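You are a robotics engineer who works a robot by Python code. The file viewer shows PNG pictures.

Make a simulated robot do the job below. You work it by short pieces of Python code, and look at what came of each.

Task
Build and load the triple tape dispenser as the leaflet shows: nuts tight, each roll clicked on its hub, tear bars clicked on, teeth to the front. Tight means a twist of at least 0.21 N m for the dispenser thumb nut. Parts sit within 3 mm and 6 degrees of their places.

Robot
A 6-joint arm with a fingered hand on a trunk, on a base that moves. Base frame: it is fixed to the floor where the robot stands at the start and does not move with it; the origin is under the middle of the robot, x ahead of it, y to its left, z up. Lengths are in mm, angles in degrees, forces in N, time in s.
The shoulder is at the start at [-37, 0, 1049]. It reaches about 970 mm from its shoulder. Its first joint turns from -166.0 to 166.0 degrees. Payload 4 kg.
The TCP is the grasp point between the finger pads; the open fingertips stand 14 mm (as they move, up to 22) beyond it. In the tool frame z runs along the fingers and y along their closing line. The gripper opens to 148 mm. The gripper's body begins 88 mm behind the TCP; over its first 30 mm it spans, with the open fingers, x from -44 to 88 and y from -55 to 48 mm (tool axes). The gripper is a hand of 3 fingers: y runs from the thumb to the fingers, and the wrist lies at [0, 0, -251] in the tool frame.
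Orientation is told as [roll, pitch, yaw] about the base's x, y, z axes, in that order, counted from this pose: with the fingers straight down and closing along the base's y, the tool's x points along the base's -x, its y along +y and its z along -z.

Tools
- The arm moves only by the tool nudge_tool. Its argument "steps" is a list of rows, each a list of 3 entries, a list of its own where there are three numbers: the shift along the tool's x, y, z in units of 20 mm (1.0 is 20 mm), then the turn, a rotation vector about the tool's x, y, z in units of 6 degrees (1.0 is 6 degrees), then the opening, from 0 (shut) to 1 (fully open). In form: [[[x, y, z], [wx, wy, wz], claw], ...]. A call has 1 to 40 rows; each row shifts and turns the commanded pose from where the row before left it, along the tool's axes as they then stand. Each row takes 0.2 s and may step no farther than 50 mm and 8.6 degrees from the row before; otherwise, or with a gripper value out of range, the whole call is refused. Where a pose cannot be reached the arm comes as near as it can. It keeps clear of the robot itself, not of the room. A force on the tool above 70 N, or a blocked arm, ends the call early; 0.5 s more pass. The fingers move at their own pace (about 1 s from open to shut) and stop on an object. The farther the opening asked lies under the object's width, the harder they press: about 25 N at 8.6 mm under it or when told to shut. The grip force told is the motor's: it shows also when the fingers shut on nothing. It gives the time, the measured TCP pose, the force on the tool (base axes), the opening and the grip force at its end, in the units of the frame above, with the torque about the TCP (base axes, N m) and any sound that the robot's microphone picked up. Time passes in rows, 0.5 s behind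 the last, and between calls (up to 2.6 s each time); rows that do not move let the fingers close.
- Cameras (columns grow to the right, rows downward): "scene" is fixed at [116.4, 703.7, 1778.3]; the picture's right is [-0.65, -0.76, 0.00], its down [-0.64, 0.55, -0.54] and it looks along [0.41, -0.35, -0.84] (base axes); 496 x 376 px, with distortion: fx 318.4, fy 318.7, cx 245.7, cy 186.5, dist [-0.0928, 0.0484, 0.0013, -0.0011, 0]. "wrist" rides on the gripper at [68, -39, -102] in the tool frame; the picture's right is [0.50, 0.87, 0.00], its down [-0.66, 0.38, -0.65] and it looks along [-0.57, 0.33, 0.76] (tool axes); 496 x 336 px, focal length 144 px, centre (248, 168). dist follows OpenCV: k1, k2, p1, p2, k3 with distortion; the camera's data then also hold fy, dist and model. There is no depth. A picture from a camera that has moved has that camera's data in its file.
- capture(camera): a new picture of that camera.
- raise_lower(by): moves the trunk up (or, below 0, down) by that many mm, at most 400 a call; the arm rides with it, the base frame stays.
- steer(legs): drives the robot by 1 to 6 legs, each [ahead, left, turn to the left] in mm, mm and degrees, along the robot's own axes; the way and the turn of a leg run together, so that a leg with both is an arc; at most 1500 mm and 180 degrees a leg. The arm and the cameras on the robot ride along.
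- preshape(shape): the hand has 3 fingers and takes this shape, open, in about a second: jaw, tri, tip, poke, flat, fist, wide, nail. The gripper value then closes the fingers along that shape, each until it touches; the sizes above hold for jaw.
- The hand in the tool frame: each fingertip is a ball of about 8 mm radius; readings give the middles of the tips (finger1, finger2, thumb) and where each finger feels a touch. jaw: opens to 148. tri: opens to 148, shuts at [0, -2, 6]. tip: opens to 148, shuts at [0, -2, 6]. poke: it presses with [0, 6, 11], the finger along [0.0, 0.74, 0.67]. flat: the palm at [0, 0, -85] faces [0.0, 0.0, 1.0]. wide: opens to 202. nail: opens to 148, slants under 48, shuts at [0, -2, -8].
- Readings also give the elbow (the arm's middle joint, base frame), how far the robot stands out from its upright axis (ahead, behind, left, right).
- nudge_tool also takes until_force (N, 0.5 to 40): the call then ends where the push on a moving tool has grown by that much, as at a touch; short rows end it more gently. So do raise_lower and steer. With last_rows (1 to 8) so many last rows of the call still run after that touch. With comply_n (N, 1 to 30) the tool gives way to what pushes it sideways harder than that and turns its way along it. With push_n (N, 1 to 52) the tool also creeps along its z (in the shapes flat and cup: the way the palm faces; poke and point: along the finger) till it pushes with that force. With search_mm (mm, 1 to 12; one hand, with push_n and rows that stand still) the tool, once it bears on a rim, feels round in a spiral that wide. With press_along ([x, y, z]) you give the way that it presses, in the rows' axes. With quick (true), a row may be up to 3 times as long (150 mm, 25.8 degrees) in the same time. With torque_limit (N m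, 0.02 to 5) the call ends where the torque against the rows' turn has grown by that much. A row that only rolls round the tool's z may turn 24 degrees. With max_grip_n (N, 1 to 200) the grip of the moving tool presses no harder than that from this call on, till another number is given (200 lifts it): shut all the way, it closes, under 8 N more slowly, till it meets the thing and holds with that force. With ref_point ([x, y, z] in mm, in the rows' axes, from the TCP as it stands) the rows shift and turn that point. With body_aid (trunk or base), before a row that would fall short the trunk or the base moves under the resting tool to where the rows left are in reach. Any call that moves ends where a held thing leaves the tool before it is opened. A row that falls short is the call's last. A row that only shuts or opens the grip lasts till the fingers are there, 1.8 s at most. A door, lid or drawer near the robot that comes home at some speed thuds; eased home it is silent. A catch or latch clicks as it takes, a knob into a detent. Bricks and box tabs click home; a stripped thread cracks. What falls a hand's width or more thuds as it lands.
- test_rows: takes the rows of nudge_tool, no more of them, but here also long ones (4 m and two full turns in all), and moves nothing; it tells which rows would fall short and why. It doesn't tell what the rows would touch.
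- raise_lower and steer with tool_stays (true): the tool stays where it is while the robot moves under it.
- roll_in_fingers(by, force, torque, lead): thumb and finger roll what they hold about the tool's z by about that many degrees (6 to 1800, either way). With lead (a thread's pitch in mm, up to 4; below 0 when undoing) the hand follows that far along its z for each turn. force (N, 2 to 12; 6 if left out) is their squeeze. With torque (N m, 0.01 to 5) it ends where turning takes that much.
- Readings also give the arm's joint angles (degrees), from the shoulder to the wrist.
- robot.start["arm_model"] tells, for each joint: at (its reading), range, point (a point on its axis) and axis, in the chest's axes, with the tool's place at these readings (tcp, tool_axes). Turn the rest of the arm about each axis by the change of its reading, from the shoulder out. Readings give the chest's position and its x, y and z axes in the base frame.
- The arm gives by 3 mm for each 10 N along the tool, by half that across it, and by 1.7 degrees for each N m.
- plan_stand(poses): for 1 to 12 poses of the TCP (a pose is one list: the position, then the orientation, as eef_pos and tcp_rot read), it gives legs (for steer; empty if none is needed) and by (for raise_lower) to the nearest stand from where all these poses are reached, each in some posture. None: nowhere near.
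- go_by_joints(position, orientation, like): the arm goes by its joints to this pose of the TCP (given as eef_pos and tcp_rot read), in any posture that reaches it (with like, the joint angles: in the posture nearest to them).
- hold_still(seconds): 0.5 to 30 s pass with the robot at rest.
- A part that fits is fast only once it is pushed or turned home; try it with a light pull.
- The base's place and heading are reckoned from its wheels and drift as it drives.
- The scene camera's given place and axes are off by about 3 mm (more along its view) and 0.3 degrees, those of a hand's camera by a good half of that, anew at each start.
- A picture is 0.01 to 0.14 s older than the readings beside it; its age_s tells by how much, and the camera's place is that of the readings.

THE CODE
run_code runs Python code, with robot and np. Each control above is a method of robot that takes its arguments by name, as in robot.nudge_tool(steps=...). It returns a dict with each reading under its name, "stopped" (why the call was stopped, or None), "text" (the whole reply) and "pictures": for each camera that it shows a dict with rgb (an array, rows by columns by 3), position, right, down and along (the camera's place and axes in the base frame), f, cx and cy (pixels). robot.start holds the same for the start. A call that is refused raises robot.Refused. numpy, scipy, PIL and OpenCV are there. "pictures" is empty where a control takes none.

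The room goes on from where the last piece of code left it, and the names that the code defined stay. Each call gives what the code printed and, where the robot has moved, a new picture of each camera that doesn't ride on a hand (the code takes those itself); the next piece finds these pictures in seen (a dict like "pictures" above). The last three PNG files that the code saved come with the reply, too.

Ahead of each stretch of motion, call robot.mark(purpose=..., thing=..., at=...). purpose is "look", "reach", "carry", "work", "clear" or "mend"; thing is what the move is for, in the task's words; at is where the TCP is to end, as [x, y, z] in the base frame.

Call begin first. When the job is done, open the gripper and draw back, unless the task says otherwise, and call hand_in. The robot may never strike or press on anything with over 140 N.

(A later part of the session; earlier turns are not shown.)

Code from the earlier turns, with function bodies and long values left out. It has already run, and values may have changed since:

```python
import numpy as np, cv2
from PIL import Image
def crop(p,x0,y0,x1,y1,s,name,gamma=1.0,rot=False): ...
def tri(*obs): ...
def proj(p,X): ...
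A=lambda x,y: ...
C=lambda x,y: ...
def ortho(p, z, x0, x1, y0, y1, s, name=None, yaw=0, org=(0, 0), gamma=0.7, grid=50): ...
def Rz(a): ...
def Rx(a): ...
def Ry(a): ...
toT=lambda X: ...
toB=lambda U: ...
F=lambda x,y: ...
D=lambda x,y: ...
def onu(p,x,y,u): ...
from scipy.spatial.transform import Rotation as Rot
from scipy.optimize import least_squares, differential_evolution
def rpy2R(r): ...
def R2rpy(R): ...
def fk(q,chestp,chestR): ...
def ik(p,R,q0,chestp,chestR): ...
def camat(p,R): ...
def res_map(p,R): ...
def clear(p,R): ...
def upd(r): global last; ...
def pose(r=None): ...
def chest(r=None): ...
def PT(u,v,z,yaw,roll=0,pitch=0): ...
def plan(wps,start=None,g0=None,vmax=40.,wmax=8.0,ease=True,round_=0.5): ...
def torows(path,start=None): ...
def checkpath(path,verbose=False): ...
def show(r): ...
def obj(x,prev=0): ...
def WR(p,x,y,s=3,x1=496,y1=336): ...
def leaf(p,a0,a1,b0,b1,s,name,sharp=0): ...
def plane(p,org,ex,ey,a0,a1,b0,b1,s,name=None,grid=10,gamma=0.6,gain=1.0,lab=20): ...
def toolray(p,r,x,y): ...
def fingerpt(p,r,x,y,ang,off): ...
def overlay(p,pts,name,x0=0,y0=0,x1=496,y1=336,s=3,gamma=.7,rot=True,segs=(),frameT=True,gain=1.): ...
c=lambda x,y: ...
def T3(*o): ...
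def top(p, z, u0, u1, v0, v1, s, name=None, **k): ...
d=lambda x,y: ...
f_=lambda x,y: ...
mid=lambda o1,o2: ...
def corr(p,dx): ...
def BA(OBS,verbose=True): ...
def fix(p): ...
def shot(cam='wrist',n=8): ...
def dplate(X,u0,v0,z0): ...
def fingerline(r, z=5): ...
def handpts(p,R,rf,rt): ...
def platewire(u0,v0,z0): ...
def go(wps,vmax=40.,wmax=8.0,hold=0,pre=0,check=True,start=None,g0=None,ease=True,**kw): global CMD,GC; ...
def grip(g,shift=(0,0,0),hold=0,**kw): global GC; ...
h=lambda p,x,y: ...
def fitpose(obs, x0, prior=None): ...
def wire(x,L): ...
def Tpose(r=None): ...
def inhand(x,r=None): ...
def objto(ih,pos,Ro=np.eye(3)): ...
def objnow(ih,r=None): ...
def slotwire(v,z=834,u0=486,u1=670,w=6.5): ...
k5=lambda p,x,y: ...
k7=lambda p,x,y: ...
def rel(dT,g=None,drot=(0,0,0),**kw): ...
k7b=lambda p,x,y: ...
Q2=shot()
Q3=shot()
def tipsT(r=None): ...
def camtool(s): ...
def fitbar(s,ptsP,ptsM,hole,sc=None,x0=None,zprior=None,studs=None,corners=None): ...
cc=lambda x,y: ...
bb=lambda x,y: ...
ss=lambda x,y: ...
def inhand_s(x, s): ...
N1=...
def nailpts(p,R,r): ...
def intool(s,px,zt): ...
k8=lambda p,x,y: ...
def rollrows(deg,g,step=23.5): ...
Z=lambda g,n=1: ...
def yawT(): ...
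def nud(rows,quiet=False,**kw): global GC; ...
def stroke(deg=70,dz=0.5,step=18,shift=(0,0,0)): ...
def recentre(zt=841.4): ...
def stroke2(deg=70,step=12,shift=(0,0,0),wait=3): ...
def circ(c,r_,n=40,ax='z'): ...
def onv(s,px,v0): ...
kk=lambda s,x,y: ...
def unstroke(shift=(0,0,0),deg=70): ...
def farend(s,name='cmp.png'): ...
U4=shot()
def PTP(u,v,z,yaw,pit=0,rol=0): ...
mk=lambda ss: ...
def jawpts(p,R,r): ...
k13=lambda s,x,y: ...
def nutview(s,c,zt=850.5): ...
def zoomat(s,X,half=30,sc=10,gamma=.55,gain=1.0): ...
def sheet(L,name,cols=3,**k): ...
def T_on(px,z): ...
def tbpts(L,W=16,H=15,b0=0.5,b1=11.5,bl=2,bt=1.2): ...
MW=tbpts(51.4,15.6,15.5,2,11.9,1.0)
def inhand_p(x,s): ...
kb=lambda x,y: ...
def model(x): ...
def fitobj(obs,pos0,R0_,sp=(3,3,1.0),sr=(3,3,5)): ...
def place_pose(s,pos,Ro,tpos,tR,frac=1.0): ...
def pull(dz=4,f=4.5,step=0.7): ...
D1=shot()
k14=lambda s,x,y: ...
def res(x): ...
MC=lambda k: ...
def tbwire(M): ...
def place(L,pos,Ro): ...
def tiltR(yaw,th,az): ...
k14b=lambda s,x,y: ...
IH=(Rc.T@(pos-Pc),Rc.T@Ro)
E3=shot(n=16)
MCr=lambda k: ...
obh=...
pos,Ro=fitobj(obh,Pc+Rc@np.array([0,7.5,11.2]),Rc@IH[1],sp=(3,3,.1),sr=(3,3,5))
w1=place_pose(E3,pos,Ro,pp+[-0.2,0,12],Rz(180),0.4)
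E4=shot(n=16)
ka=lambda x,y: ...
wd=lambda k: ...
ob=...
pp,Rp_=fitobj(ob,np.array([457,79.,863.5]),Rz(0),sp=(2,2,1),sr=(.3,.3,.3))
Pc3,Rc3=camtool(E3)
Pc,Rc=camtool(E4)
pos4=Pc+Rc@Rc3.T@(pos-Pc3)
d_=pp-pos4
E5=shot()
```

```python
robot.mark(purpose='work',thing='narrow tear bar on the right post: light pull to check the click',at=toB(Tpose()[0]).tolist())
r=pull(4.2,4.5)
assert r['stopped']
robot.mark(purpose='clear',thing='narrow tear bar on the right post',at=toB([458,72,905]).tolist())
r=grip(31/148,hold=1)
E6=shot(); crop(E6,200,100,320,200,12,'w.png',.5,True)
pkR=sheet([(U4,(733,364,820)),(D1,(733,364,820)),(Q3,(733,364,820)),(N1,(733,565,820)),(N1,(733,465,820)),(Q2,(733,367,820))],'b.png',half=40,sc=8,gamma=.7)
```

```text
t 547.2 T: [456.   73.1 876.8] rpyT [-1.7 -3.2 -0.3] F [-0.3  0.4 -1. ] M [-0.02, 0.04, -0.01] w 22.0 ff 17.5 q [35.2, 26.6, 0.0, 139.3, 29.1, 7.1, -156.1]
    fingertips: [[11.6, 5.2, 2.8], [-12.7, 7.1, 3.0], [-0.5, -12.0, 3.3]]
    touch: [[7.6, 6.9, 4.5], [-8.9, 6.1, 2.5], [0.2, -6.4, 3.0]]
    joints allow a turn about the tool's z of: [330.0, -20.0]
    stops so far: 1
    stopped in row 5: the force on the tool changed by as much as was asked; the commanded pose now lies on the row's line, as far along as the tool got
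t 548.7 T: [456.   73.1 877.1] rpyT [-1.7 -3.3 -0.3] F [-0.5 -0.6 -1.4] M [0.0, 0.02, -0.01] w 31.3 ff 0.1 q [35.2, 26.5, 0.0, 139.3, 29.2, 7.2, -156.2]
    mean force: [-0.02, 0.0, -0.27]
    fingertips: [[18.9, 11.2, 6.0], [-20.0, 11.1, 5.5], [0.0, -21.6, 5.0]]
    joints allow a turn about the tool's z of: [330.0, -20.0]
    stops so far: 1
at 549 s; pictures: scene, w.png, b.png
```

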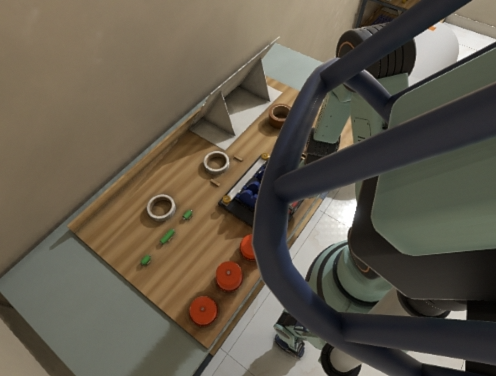

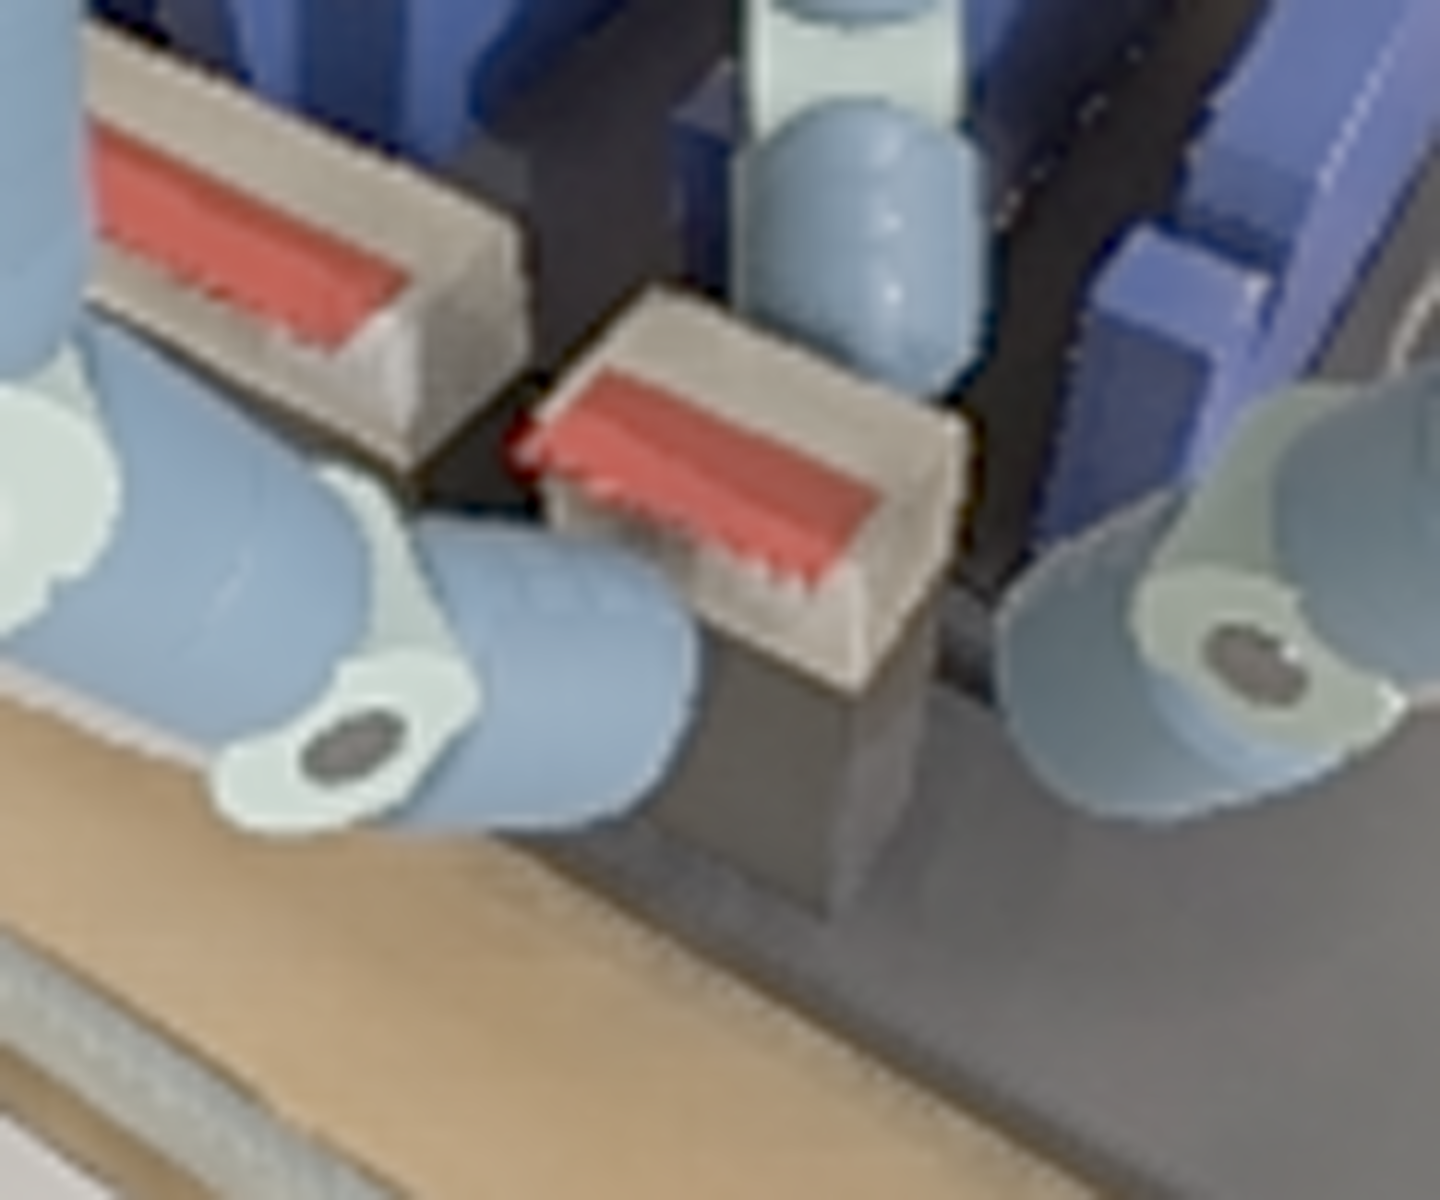

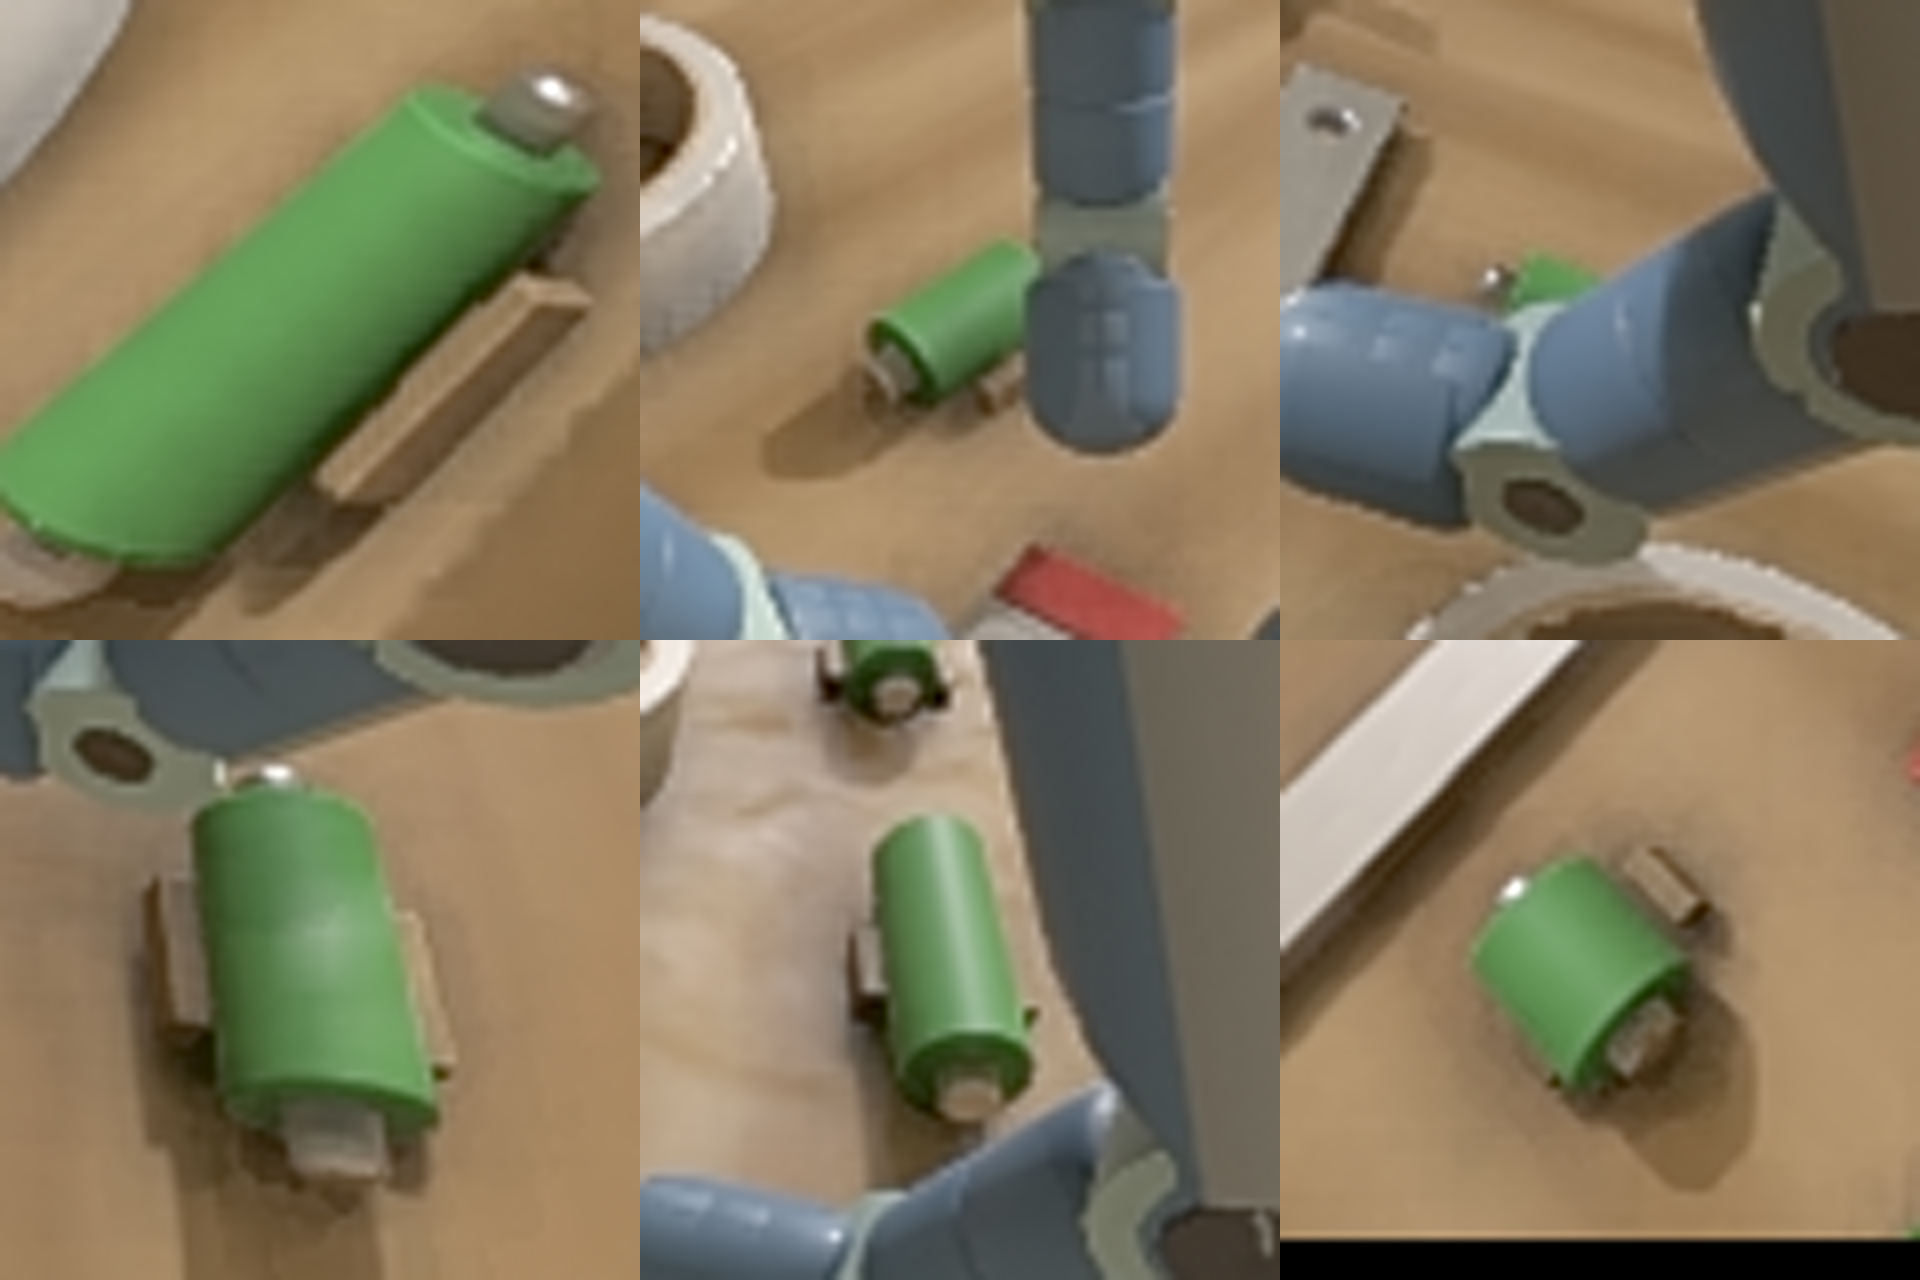

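```python
from scipy.spatial import ConvexHull
from skimage_free import x if False else None
```

```text
Traceback (most recent call last):
  File "code164", line 3
    from skimage_free import x if False else None
                               ^^
SyntaxError: invalid syntax
at 549 s; pictures: none, as the robot has not moved
```

```python
def cylpts(c,Ro,R_,y0,y1,n=48):
    t=np.linspace(0,2*np.pi,n,endpoint=False)
    ring=lambda y:np.stack([R_*np.cos(t),0*t+y,R_*np.sin(t)],1)
    return np.vstack([ring(y0),ring(y1)])@Ro.T+c
def greenmap(s):
    f=s['rgb'].astype(np.float32); return (f[...,1]-f[...,0])/(f[...,1]+f[...,0]+20)
def contour_pts(g,thr,c,rad,sc=6):
    x0,y0=max(int(c[0]-rad),0),max(int(c[1]-rad),0)
    sub=cv2.resize(g[y0:int(c[1]+rad),x0:int(c[0]+rad)],None,fx=sc,fy=sc,interpolation=cv2.INTER_LINEAR)
    cs,_=cv2.findContours((sub>thr).astype(np.uint8),cv2.RETR_EXTERNAL,cv2.CHAIN_APPROX_NONE)
    cc=np.array([(c[0]-x0)*sc,(c[1]-y0)*sc])
    k=max(cs,key=lambda k:cv2.pointPolygonTest(k,(float(cc[0]),float(cc[1])),True))[:,0,:].astype(float)
    return (k[::4]+.5)/sc-.5+[x0,y0]
def hull_d(s,X,pts):
    uv=proj(s,toB(X)).astype(np.float32); h=cv2.convexHull(uv)
    return np.array([cv2.pointPolygonTest(h,(float(a),float(b)),True) for a,b in pts])
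def rollwire(c,Ro,R_,L,pr=4,pl=5.5):
    out=[]
    for rr,y in ((R_,-L/2),(R_,L/2),(pr,-L/2),(pr,L/2),(pr,-L/2-pl),(pr,L/2+pl)): out.append(circ([0,y,0],rr,40,'v')@Ro.T+c)
    return out
RO={}
ims=[]
for nm,s,c0,L0 in (('n1',U4,(733,364),27),('n2',N1,(733,565),27),('w',N1,(733,465),51),('n1b',Q2,(733,367),27)):
    c=proj(s,toB(np.array([[*c0,819.]])))[0]; pts=contour_pts(greenmap(s),0.06,c,55)
    f=lambda x: hull_d(s,cylpts(np.array([x[0],x[1],809+x[2]]),Rz(x[4]),x[2],-x[3]/2,x[3]/2),pts)
    o=least_squares(f,[*c0,9.5,L0,0],loss='cauchy',f_scale=.5,diff_step=None,x_scale=1,method='trf',jac=lambda x,f=f:np.stack([(f(x+e*.05)-f(x-e*.05))/.1 for e in np.eye(5)],1))
    x=o.x; print(nm,x.round(1),np.median(np.abs(o.fun)).round(2)); RO[nm]=x
    ci=c.astype(int); x0,y0=max(ci[0]-45,0),max(ci[1]-45,0)
    ch=[np.array([[x[0]+a,x[1]+b,809+h] for a,b in ((11,-7),(15,-7),(15,7),(11,7),(11,-7))]) for h in (0,4)]; ch+=[np.c_[2*x[0]-k[:,0],k[:,1:]] for k in ch]
    ims.append(overlay(s,[],None,x0,y0,x0+90,y0+90,8,segs=rollwire(np.array([x[0],x[1],809+x[2]]),Rz(x[4]),x[2],x[3])+ch))
Image.fromarray(np.vstack([np.hstack(ims[:2]),np.hstack(ims[2:])])).save('a.png')
```

```text
n1 [735.2 364.1   8.7  29.    0. ] 0.11
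n2 [733.  563.7   8.6  28.   -0.7] 0.19
w [733.2 461.7   8.5  48.7  -0.3] 0.22
n1b [735.5 364.7   8.8  27.    0.3] 0.16
at 549 s; pictures: a.png
```

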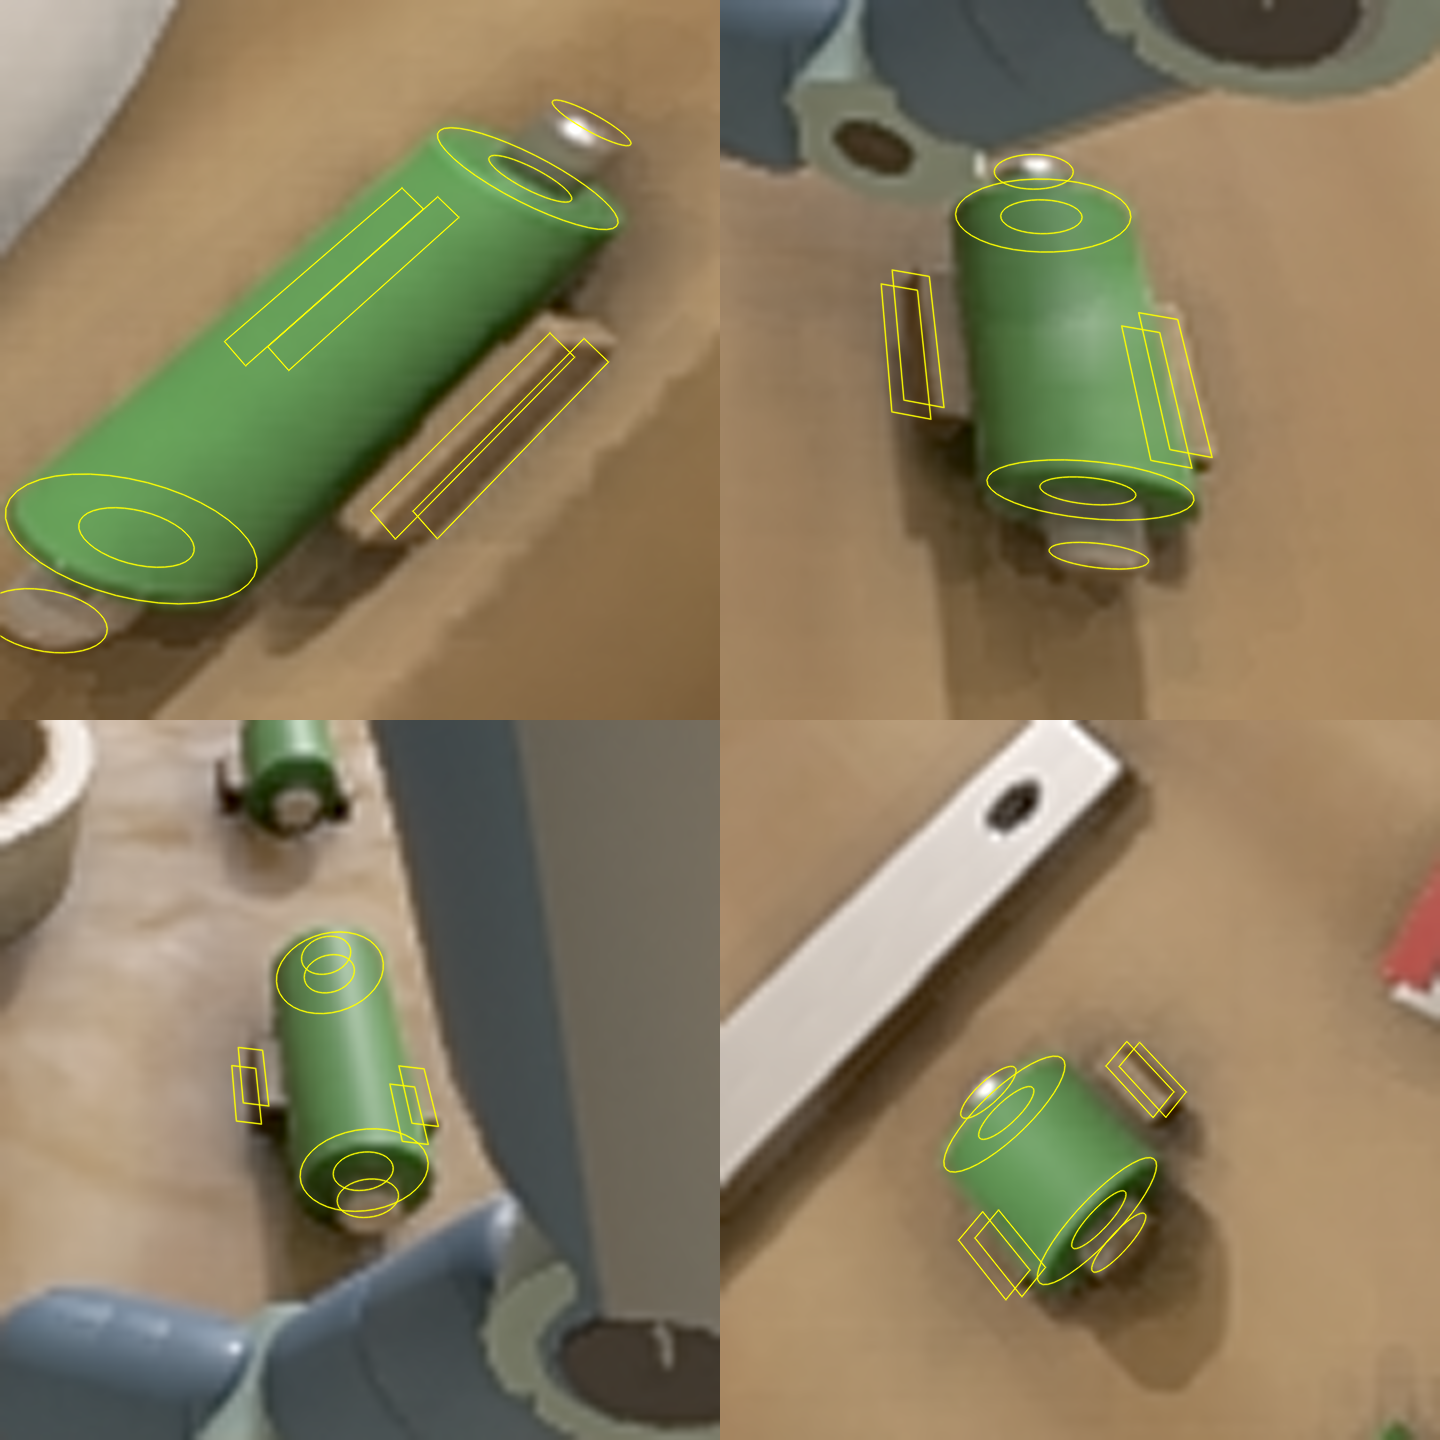

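```python
cp,cR=chest()
for P_ in ((734.5,372,829),(733,458,829),(733,572,829),(501.5,74,884),(501.5,115,884),(501.5,181,884),(501.5,181,920)):
    print(P_,ik(*PTP(*P_,0,0,-13),np.array([20,30,125,-30,25,-70.]),cp,cR))
Rr=Rx(-13)@rpy2R([0,0,0])
for r_ in (36,17):
    print([ (Rr@np.array([r_*np.cos(np.radians(a)),r_*np.sin(np.radians(a)),5.5])).round(1).tolist() for a in (30,150,270)])
```

```text
(734.5, 372, 829) (array([-17.9,  52. ,  87.4, -21.7,  41.3, -57.7]), np.float64(1.1804245829038842e-12))
(733, 458, 829) (array([-25.9,  55.3,  80. , -19.5,  47. , -52.4]), np.float64(1.3416201851628307e-13))
(733, 572, 829) (array([-35.1,  63.2,  62.9, -16.4,  58. , -47.6]), np.float64(2.8088693161389795e-13))
(501.5, 74, 884) (array([ 22.4,  27.2, 134.9, -52.4,  12.4, -63.5]), np.float64(1.1695467308505883e-11))
(501.5, 115, 884) (array([ 16. ,  26.1, 137.6, -57.1,  13. , -52.4]), np.float64(1.933508821013394e-13))
(501.5, 181, 884) (array([  4.6,  25.1, 140.2, -58.3,  14.7, -39.9]), np.float64(6.359644105340095e-12))
(501.5, 181, 920) (array([  4.6,  18.5, 140.5, -42. ,  18.8, -56.9]), np.float64(1.6416797220106773e-13))
[[-31.2, 16.3, -9.4], [31.2, 16.3, -9.4], [0.0, -36.3, 2.7]]
[[-14.7, 7.0, -7.3], [14.7, 7.0, -7.3], [0.0, -17.8, -1.5]]
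at 549 s; pictures: none, as the robot has not moved
```

```python
robot.mark(purpose='reach',thing='wide green roller',at=toB([733.3,472,828.3]).tolist())
r=go([PTP(455.5,73,884,0,-2.5,-1.7)+(33/148,),PTP(460,78,915,0,-1,-3)+(35/148,),PTP(510,150,950,0,0,-6)+(38/148,),PTP(660,360,935,0,0,-11),PTP(725,440,885,0,0,-13),PTP(733.3,450,855,0,0,-13)],vmax=44,hold=1)
R1=shot(); crop(R1,170,80,330,220,8,'w.png',.8,True)
def fitroller(s,c0,Ro0,R_,L,sp=(5,5,1),sr=(.3,5),thr=0.06,rad=55):
    c=proj(s,toB(np.array([c0],float)))[0]; pts=contour_pts(greenmap(s),thr,c,rad)
    mk=lambda x:(np.array(c0)+x[:3],Rz(x[4])@Rx(x[3])@Ro0)
    def f(x):
        d_=hull_d(s,cylpts(*mk(x),R_,-L/2,L/2),pts)
        d_=np.where(d_>0,0.5*np.tanh(d_/.5),d_)     # inside points may be occlusion edges
        return np.r_[d_*.3,x*.3/np.r_[sp,sr]]
    o=least_squares(f,np.zeros(5),jac=lambda x:np.stack([(f(x+e*.05)-f(x-e*.05))/.1 for e in np.eye(5)],1))
    c_,Ro=mk(o.x); print('roller',c_.round(1),Rot.from_matrix(Ro).as_euler('xyz',degrees=True).round(1)); return c_,Ro
c_,Ro=fitroller(R1,[733.3,462,818],np.eye(3),9,52); print(camtool(R1)[0])
_=overlay(R1,[],'a.png',170,80,330,220,8,.8,segs=rollwire(c_,Ro,9,52))
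```

```text
rows 14 ik err 0.0 qmin [ -25.3   14.6   81.7  -19.1   11.8 -135.7] qmax [ 33.8  52.  139.    9.8  49.  -53.7]
t 551.9 T: [734.4 449.8 851.9] rpyT [-12.9   0.5  -0. ] F [ 0.3 -0.1  0.9] M [0.0, -0.03, 0.0] w 39.4 ff 0.1 q [-25.1, 52.5, 0.0, 81.3, -18.7, 48.6, -54.2]
    fingertips: [[23.3, 13.9, 6.4], [-22.3, 13.3, 5.0], [-0.2, -27.2, 6.6]]
    joints allow a turn about the tool's z of: [220.0, -110.0]
    stops so far: 1
roller [691.2 461.5 899.4] [-0.2  0.  -2.7]
[734.1 449.3 851.7]
at 552 s; pictures: scene, w.png, a.png
```

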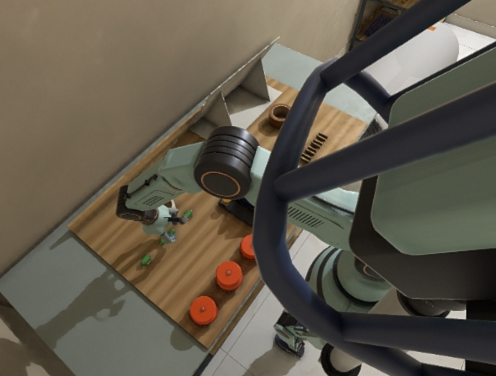

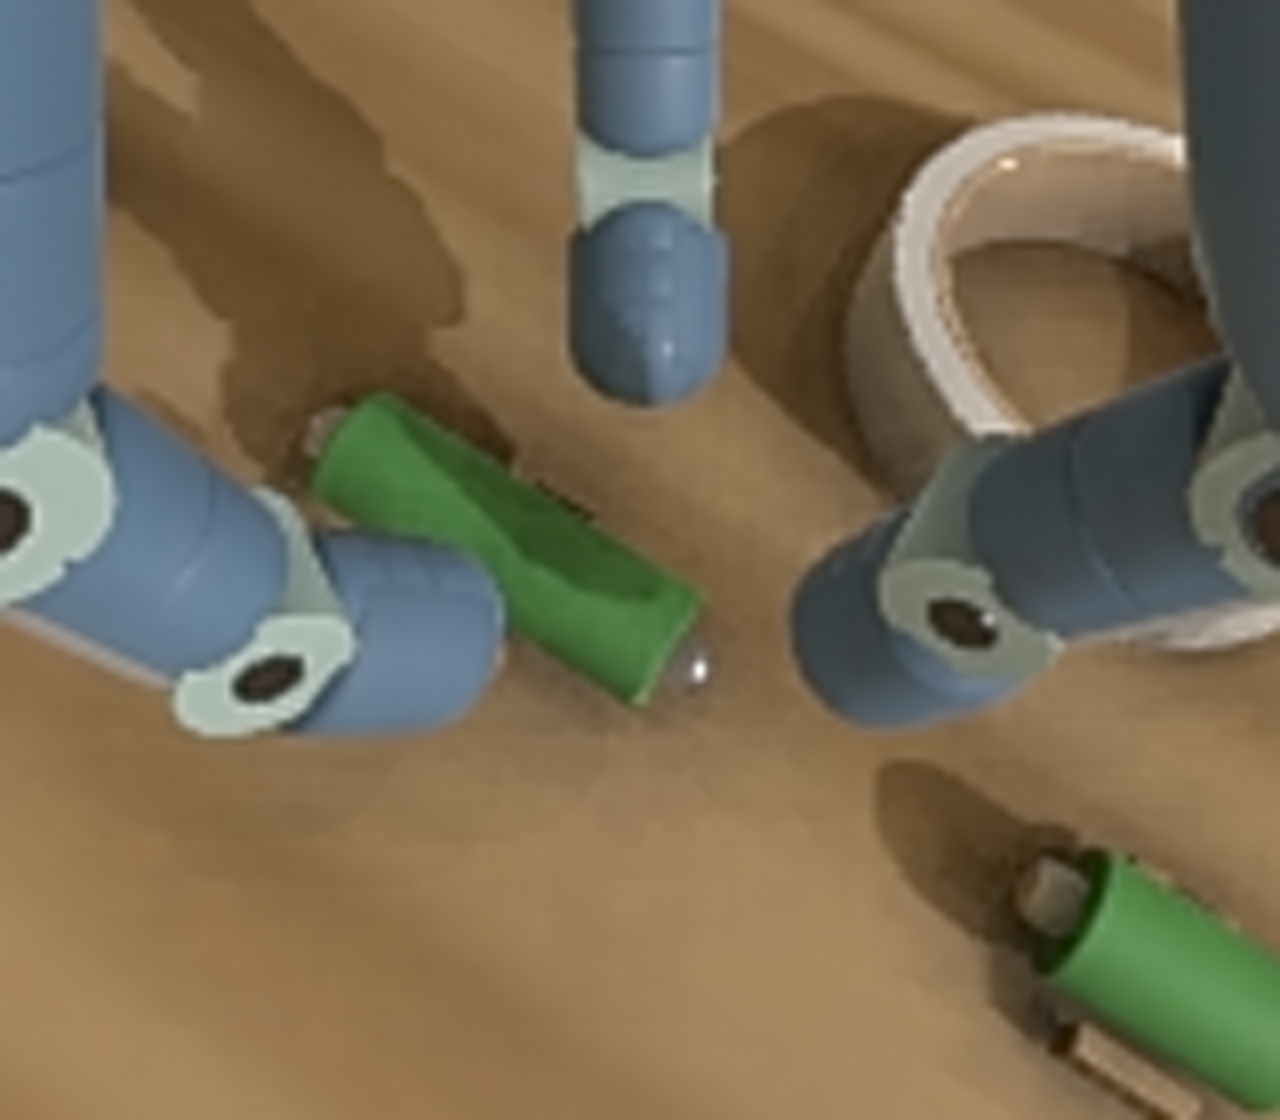

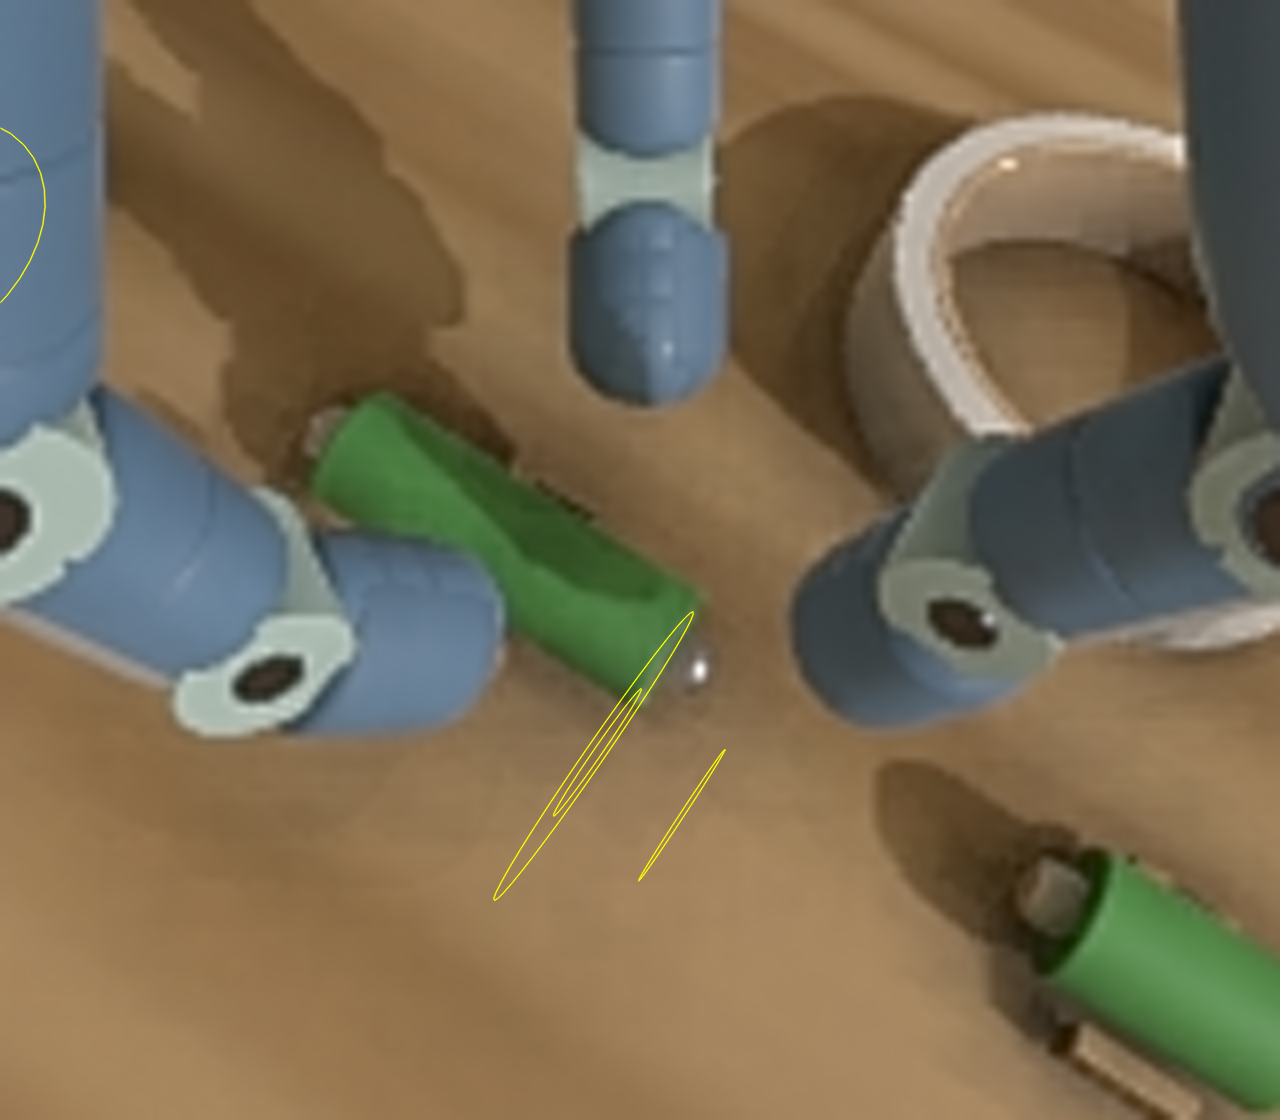

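```python
def greenmap(s):
    f=s['rgb'].astype(np.float32); m_=np.maximum(f[...,0],f[...,2]); return (f[...,1]-m_)/(f[...,1]+m_+20)
c_,Ro=fitroller(R1,[733.3,462,818],np.eye(3),9,52,thr=0.08)
c1_,Ro1=fitroller(R1,[735,364,818],np.eye(3),9,28,thr=0.08,rad=40)
_=overlay(R1,[],'a.png',150,70,330,200,8,.8,segs=rollwire(c_,Ro,9,52)+rollwire(c1_,Ro1,9,28))
```

```text
roller [734.2 464.3 818.3] [-0.   0.  -0.1]
roller [735.6 364.1 817.5] [ 0.   0.  -1.7]
at 552 s; pictures: a.png
```

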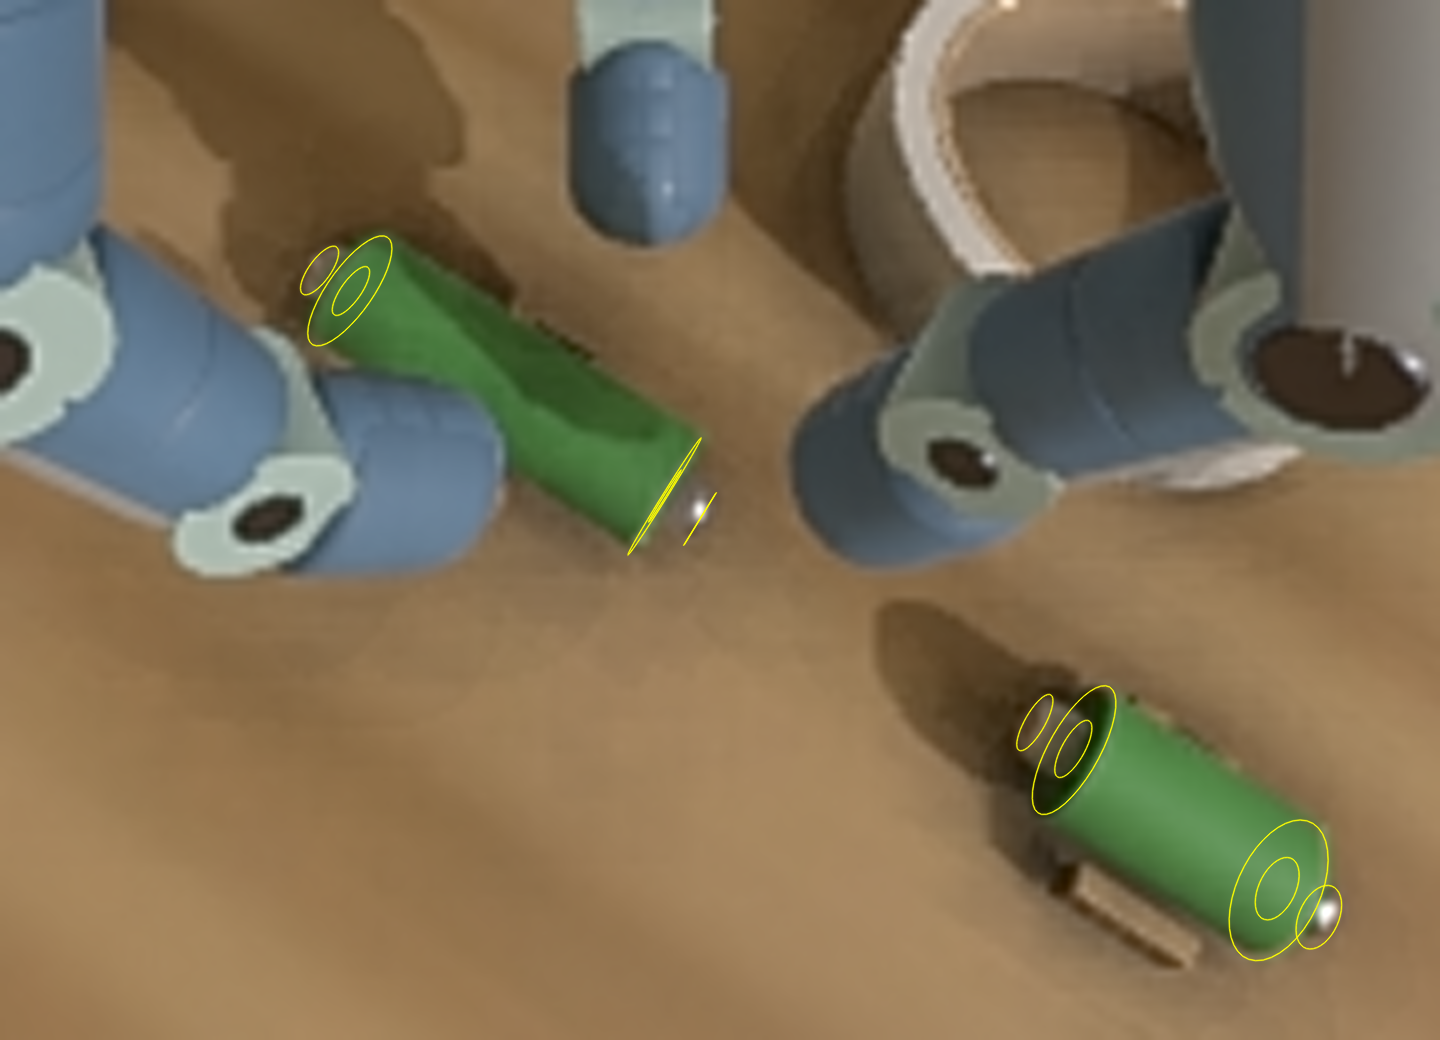

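```python
r=go([PTP(734.4,451,836,0,0,-13),PTP(734.4,455,829,0,0,-13),PTP(734.4,475,828.5,0,0,-13)],vmax=6,until_force=5)
if not r['stopped']:
    r=grip(0,hold=5,max_grip_n=14)
R2=shot(); crop(R2,170,80,330,220,8,'w.png',.8,True); print(tipsT())
```

```text
rows 9 ik err 0.0 qmin [-27.3  53.   77.7 -19.6  46.9 -54.1] qmax [-25.1  56.4  80.9 -18.8  48.5 -51.7]
t 554.4 T: [734.  473.3 829.5] rpyT [-13.   -0.2   0. ] F [-0.3  0.6  0.4] M [0.03, -0.02, -0.02] w 39.5 ff 0.1 q [-27.2, 56.0, 0.0, 78.5, -19.4, 47.9, -51.4]
    fingertips: [[23.3, 13.9, 6.4], [-22.3, 13.3, 5.0], [-0.2, -27.2, 6.6]]
    joints allow a turn about the tool's z of: [220.0, -120.0]
    stops so far: 1
t 556.5 T: [733.8 473.3 829.8] rpyT [-13.   -0.3   0. ] F [-0.9 -0.1  2.1] M [0.04, 0.02, 0.01] w 24.9 ff 14.4 q [-27.2, 55.9, 0.0, 78.6, -19.4, 47.9, -51.4]
    mean force: [-0.32, -0.04, 0.74]
    fingertips: [[11.8, 5.7, 3.6], [-13.5, 5.9, 4.5], [0.6, -19.0, 3.9]]
    touch: [[7.5, 7.2, 6.7], [-9.3, 6.7, 9.7], [-0.3, -13.6, 5.2]]
    joints allow a turn about the tool's z of: [220.0, -120.0]
    stops so far: 1
[[722.  478.1 824.9]
 [747.3 478.  824.2]
 [733.2 453.9 830.3]]
at 557 s; pictures: scene, w.png
```

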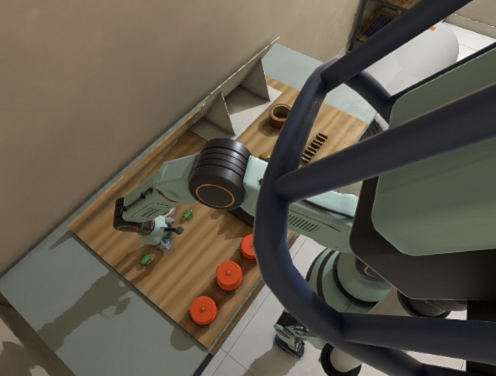

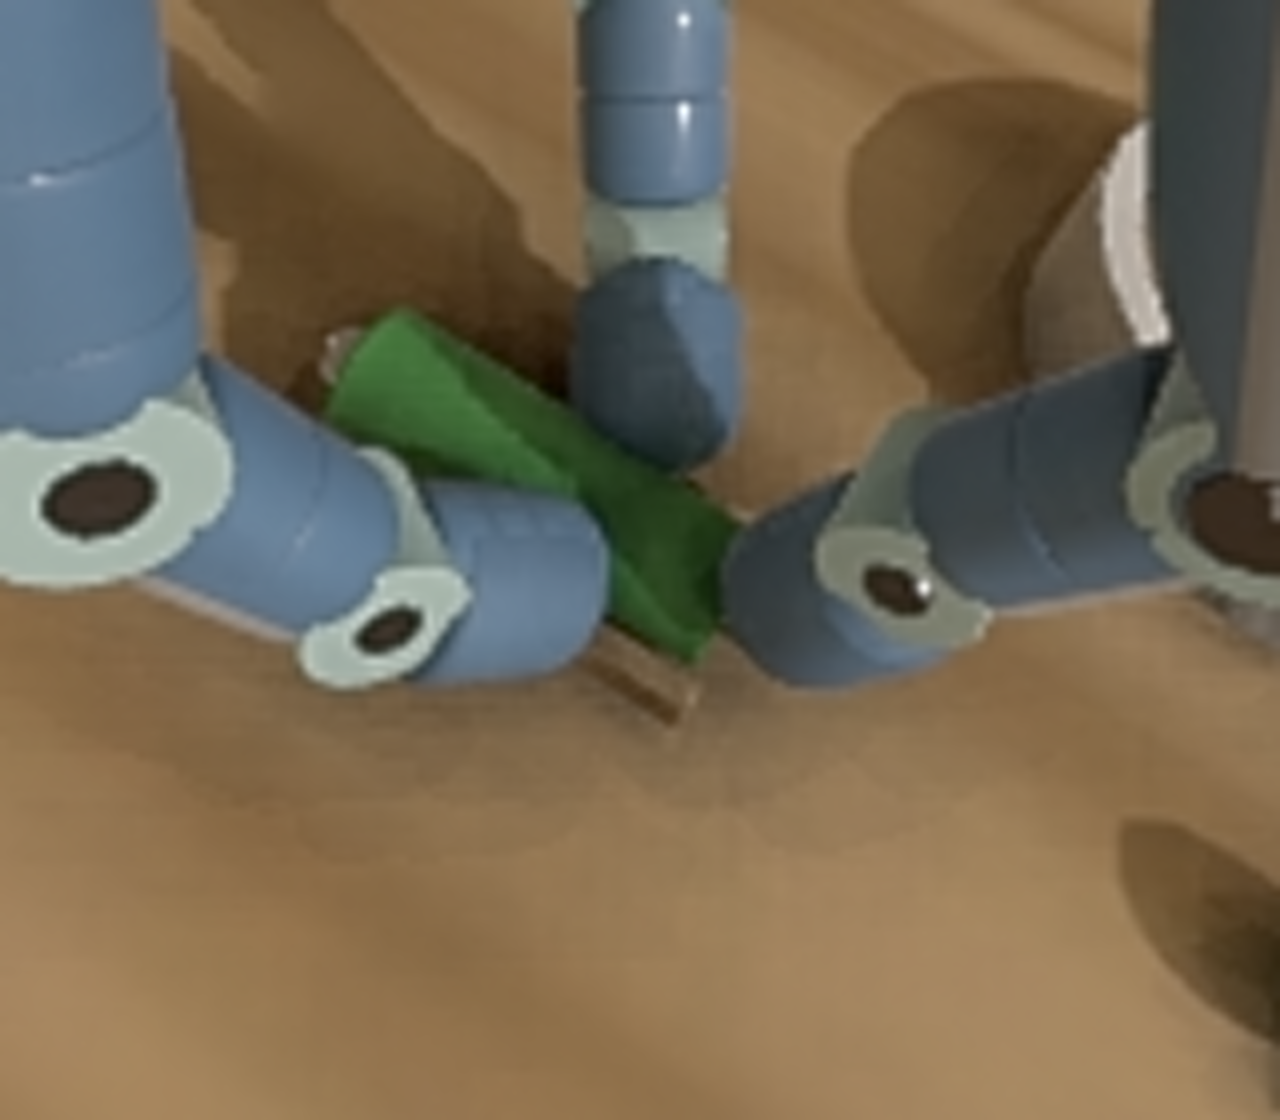

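```python
c_,Ro=fitroller(R2,[734,486,818],np.eye(3),9,52,thr=0.08,sr=(4,5),sp=(4,5,2))
r=grip(27/148,hold=0)
r=go([rel([0.4,1.5,-3.2])],vmax=2,until_force=3)
r=grip(0,hold=4,max_grip_n=14)
R3=shot(); crop(R3,170,80,330,220,8,'w.png',.8,True); print(tipsT())
c_,Ro=fitroller(R3,[734,487,818],np.eye(3),9,52,thr=0.08,sr=(4,5),sp=(4,5,2))
```

```text
roller [734.1 485.4 817.6] [-2.7  0.  -0.4]
t 557.2 T: [734.3 473.6 830.3] rpyT [-13.   -0.3   0. ] F [ 0.2 -0.8  0.8] M [-0.03, -0.01, 0.02] w 26.1 ff 0.1 q [-27.2, 55.9, 0.0, 78.6, -19.3, 47.9, -51.4]
    mean force: [-0.55, -0.26, 2.06]
    fingertips: [[14.6, 7.6, 4.5], [-14.2, 6.0, 4.5], [-0.5, -21.1, 5.4]]
    touch: [[8.1, 7.4, 6.6], [-8.1, 7.4, 6.6], [-0.1, -13.7, 6.3]]
    joints allow a turn about the tool's z of: [220.0, -120.0]
    stops so far: 1
rows 3 ik err 0.0 qmin [-27.3  56.1  77.8 -19.3  48.1 -51.4] qmax [-27.3  56.5  78.1 -19.3  48.1 -51.3]
t 558.4 T: [734.7 474.4 827.6] rpyT [-13.   -0.3   0. ] F [-0.6 -1.6  3.8] M [0.01, 0.01, 0.02] w 26.9 ff 0.0 q [-27.3, 56.0, 0.0, 78.5, -19.4, 47.9, -51.3]
    fingertips: [[14.5, 6.7, 4.4], [-14.7, 6.0, 3.8], [0.3, -21.6, 4.2]]
    touch: [[7.9, 6.8, 5.8], [-8.7, 7.1, 5.1], [0.1, -14.0, 6.1]]
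    joints allow a turn about the tool's z of: [220.0, -120.0]
    stops so far: 1
    stopped in row 3: the force on the tool changed by as much as was asked; the commanded pose now lies on the row's line, as far along as the tool got
t 559.8 T: [735.  474.5 827.6] rpyT [-13.   -0.3   0. ] F [-0.1 -1.3  3.1] M [-0.02, 0.0, 0.0] w 26.2 ff 13.6 q [-27.3, 56.0, 0.0, 78.5, -19.4, 47.9, -51.3]
    mean force: [0.06, -1.65, 2.65]
    fingertips: [[13.7, 5.2, 4.2], [-12.0, 5.2, 4.0], [0.4, -19.6, 3.8]]
    touch: [[8.0, 5.6, 5.2], [-8.4, 5.7, 7.1], [0.5, -14.5, 5.3]]
    joints allow a turn about the tool's z of: [220.0, -120.0]
    stops so far: 1
[[721.3 478.6 822.3]
 [747.  478.6 822.6]
 [734.6 454.5 828.3]]
roller [733.9 484.7 817. ] [-3.7  0.  -1.2]
at 560 s; pictures: scene, w.png
```

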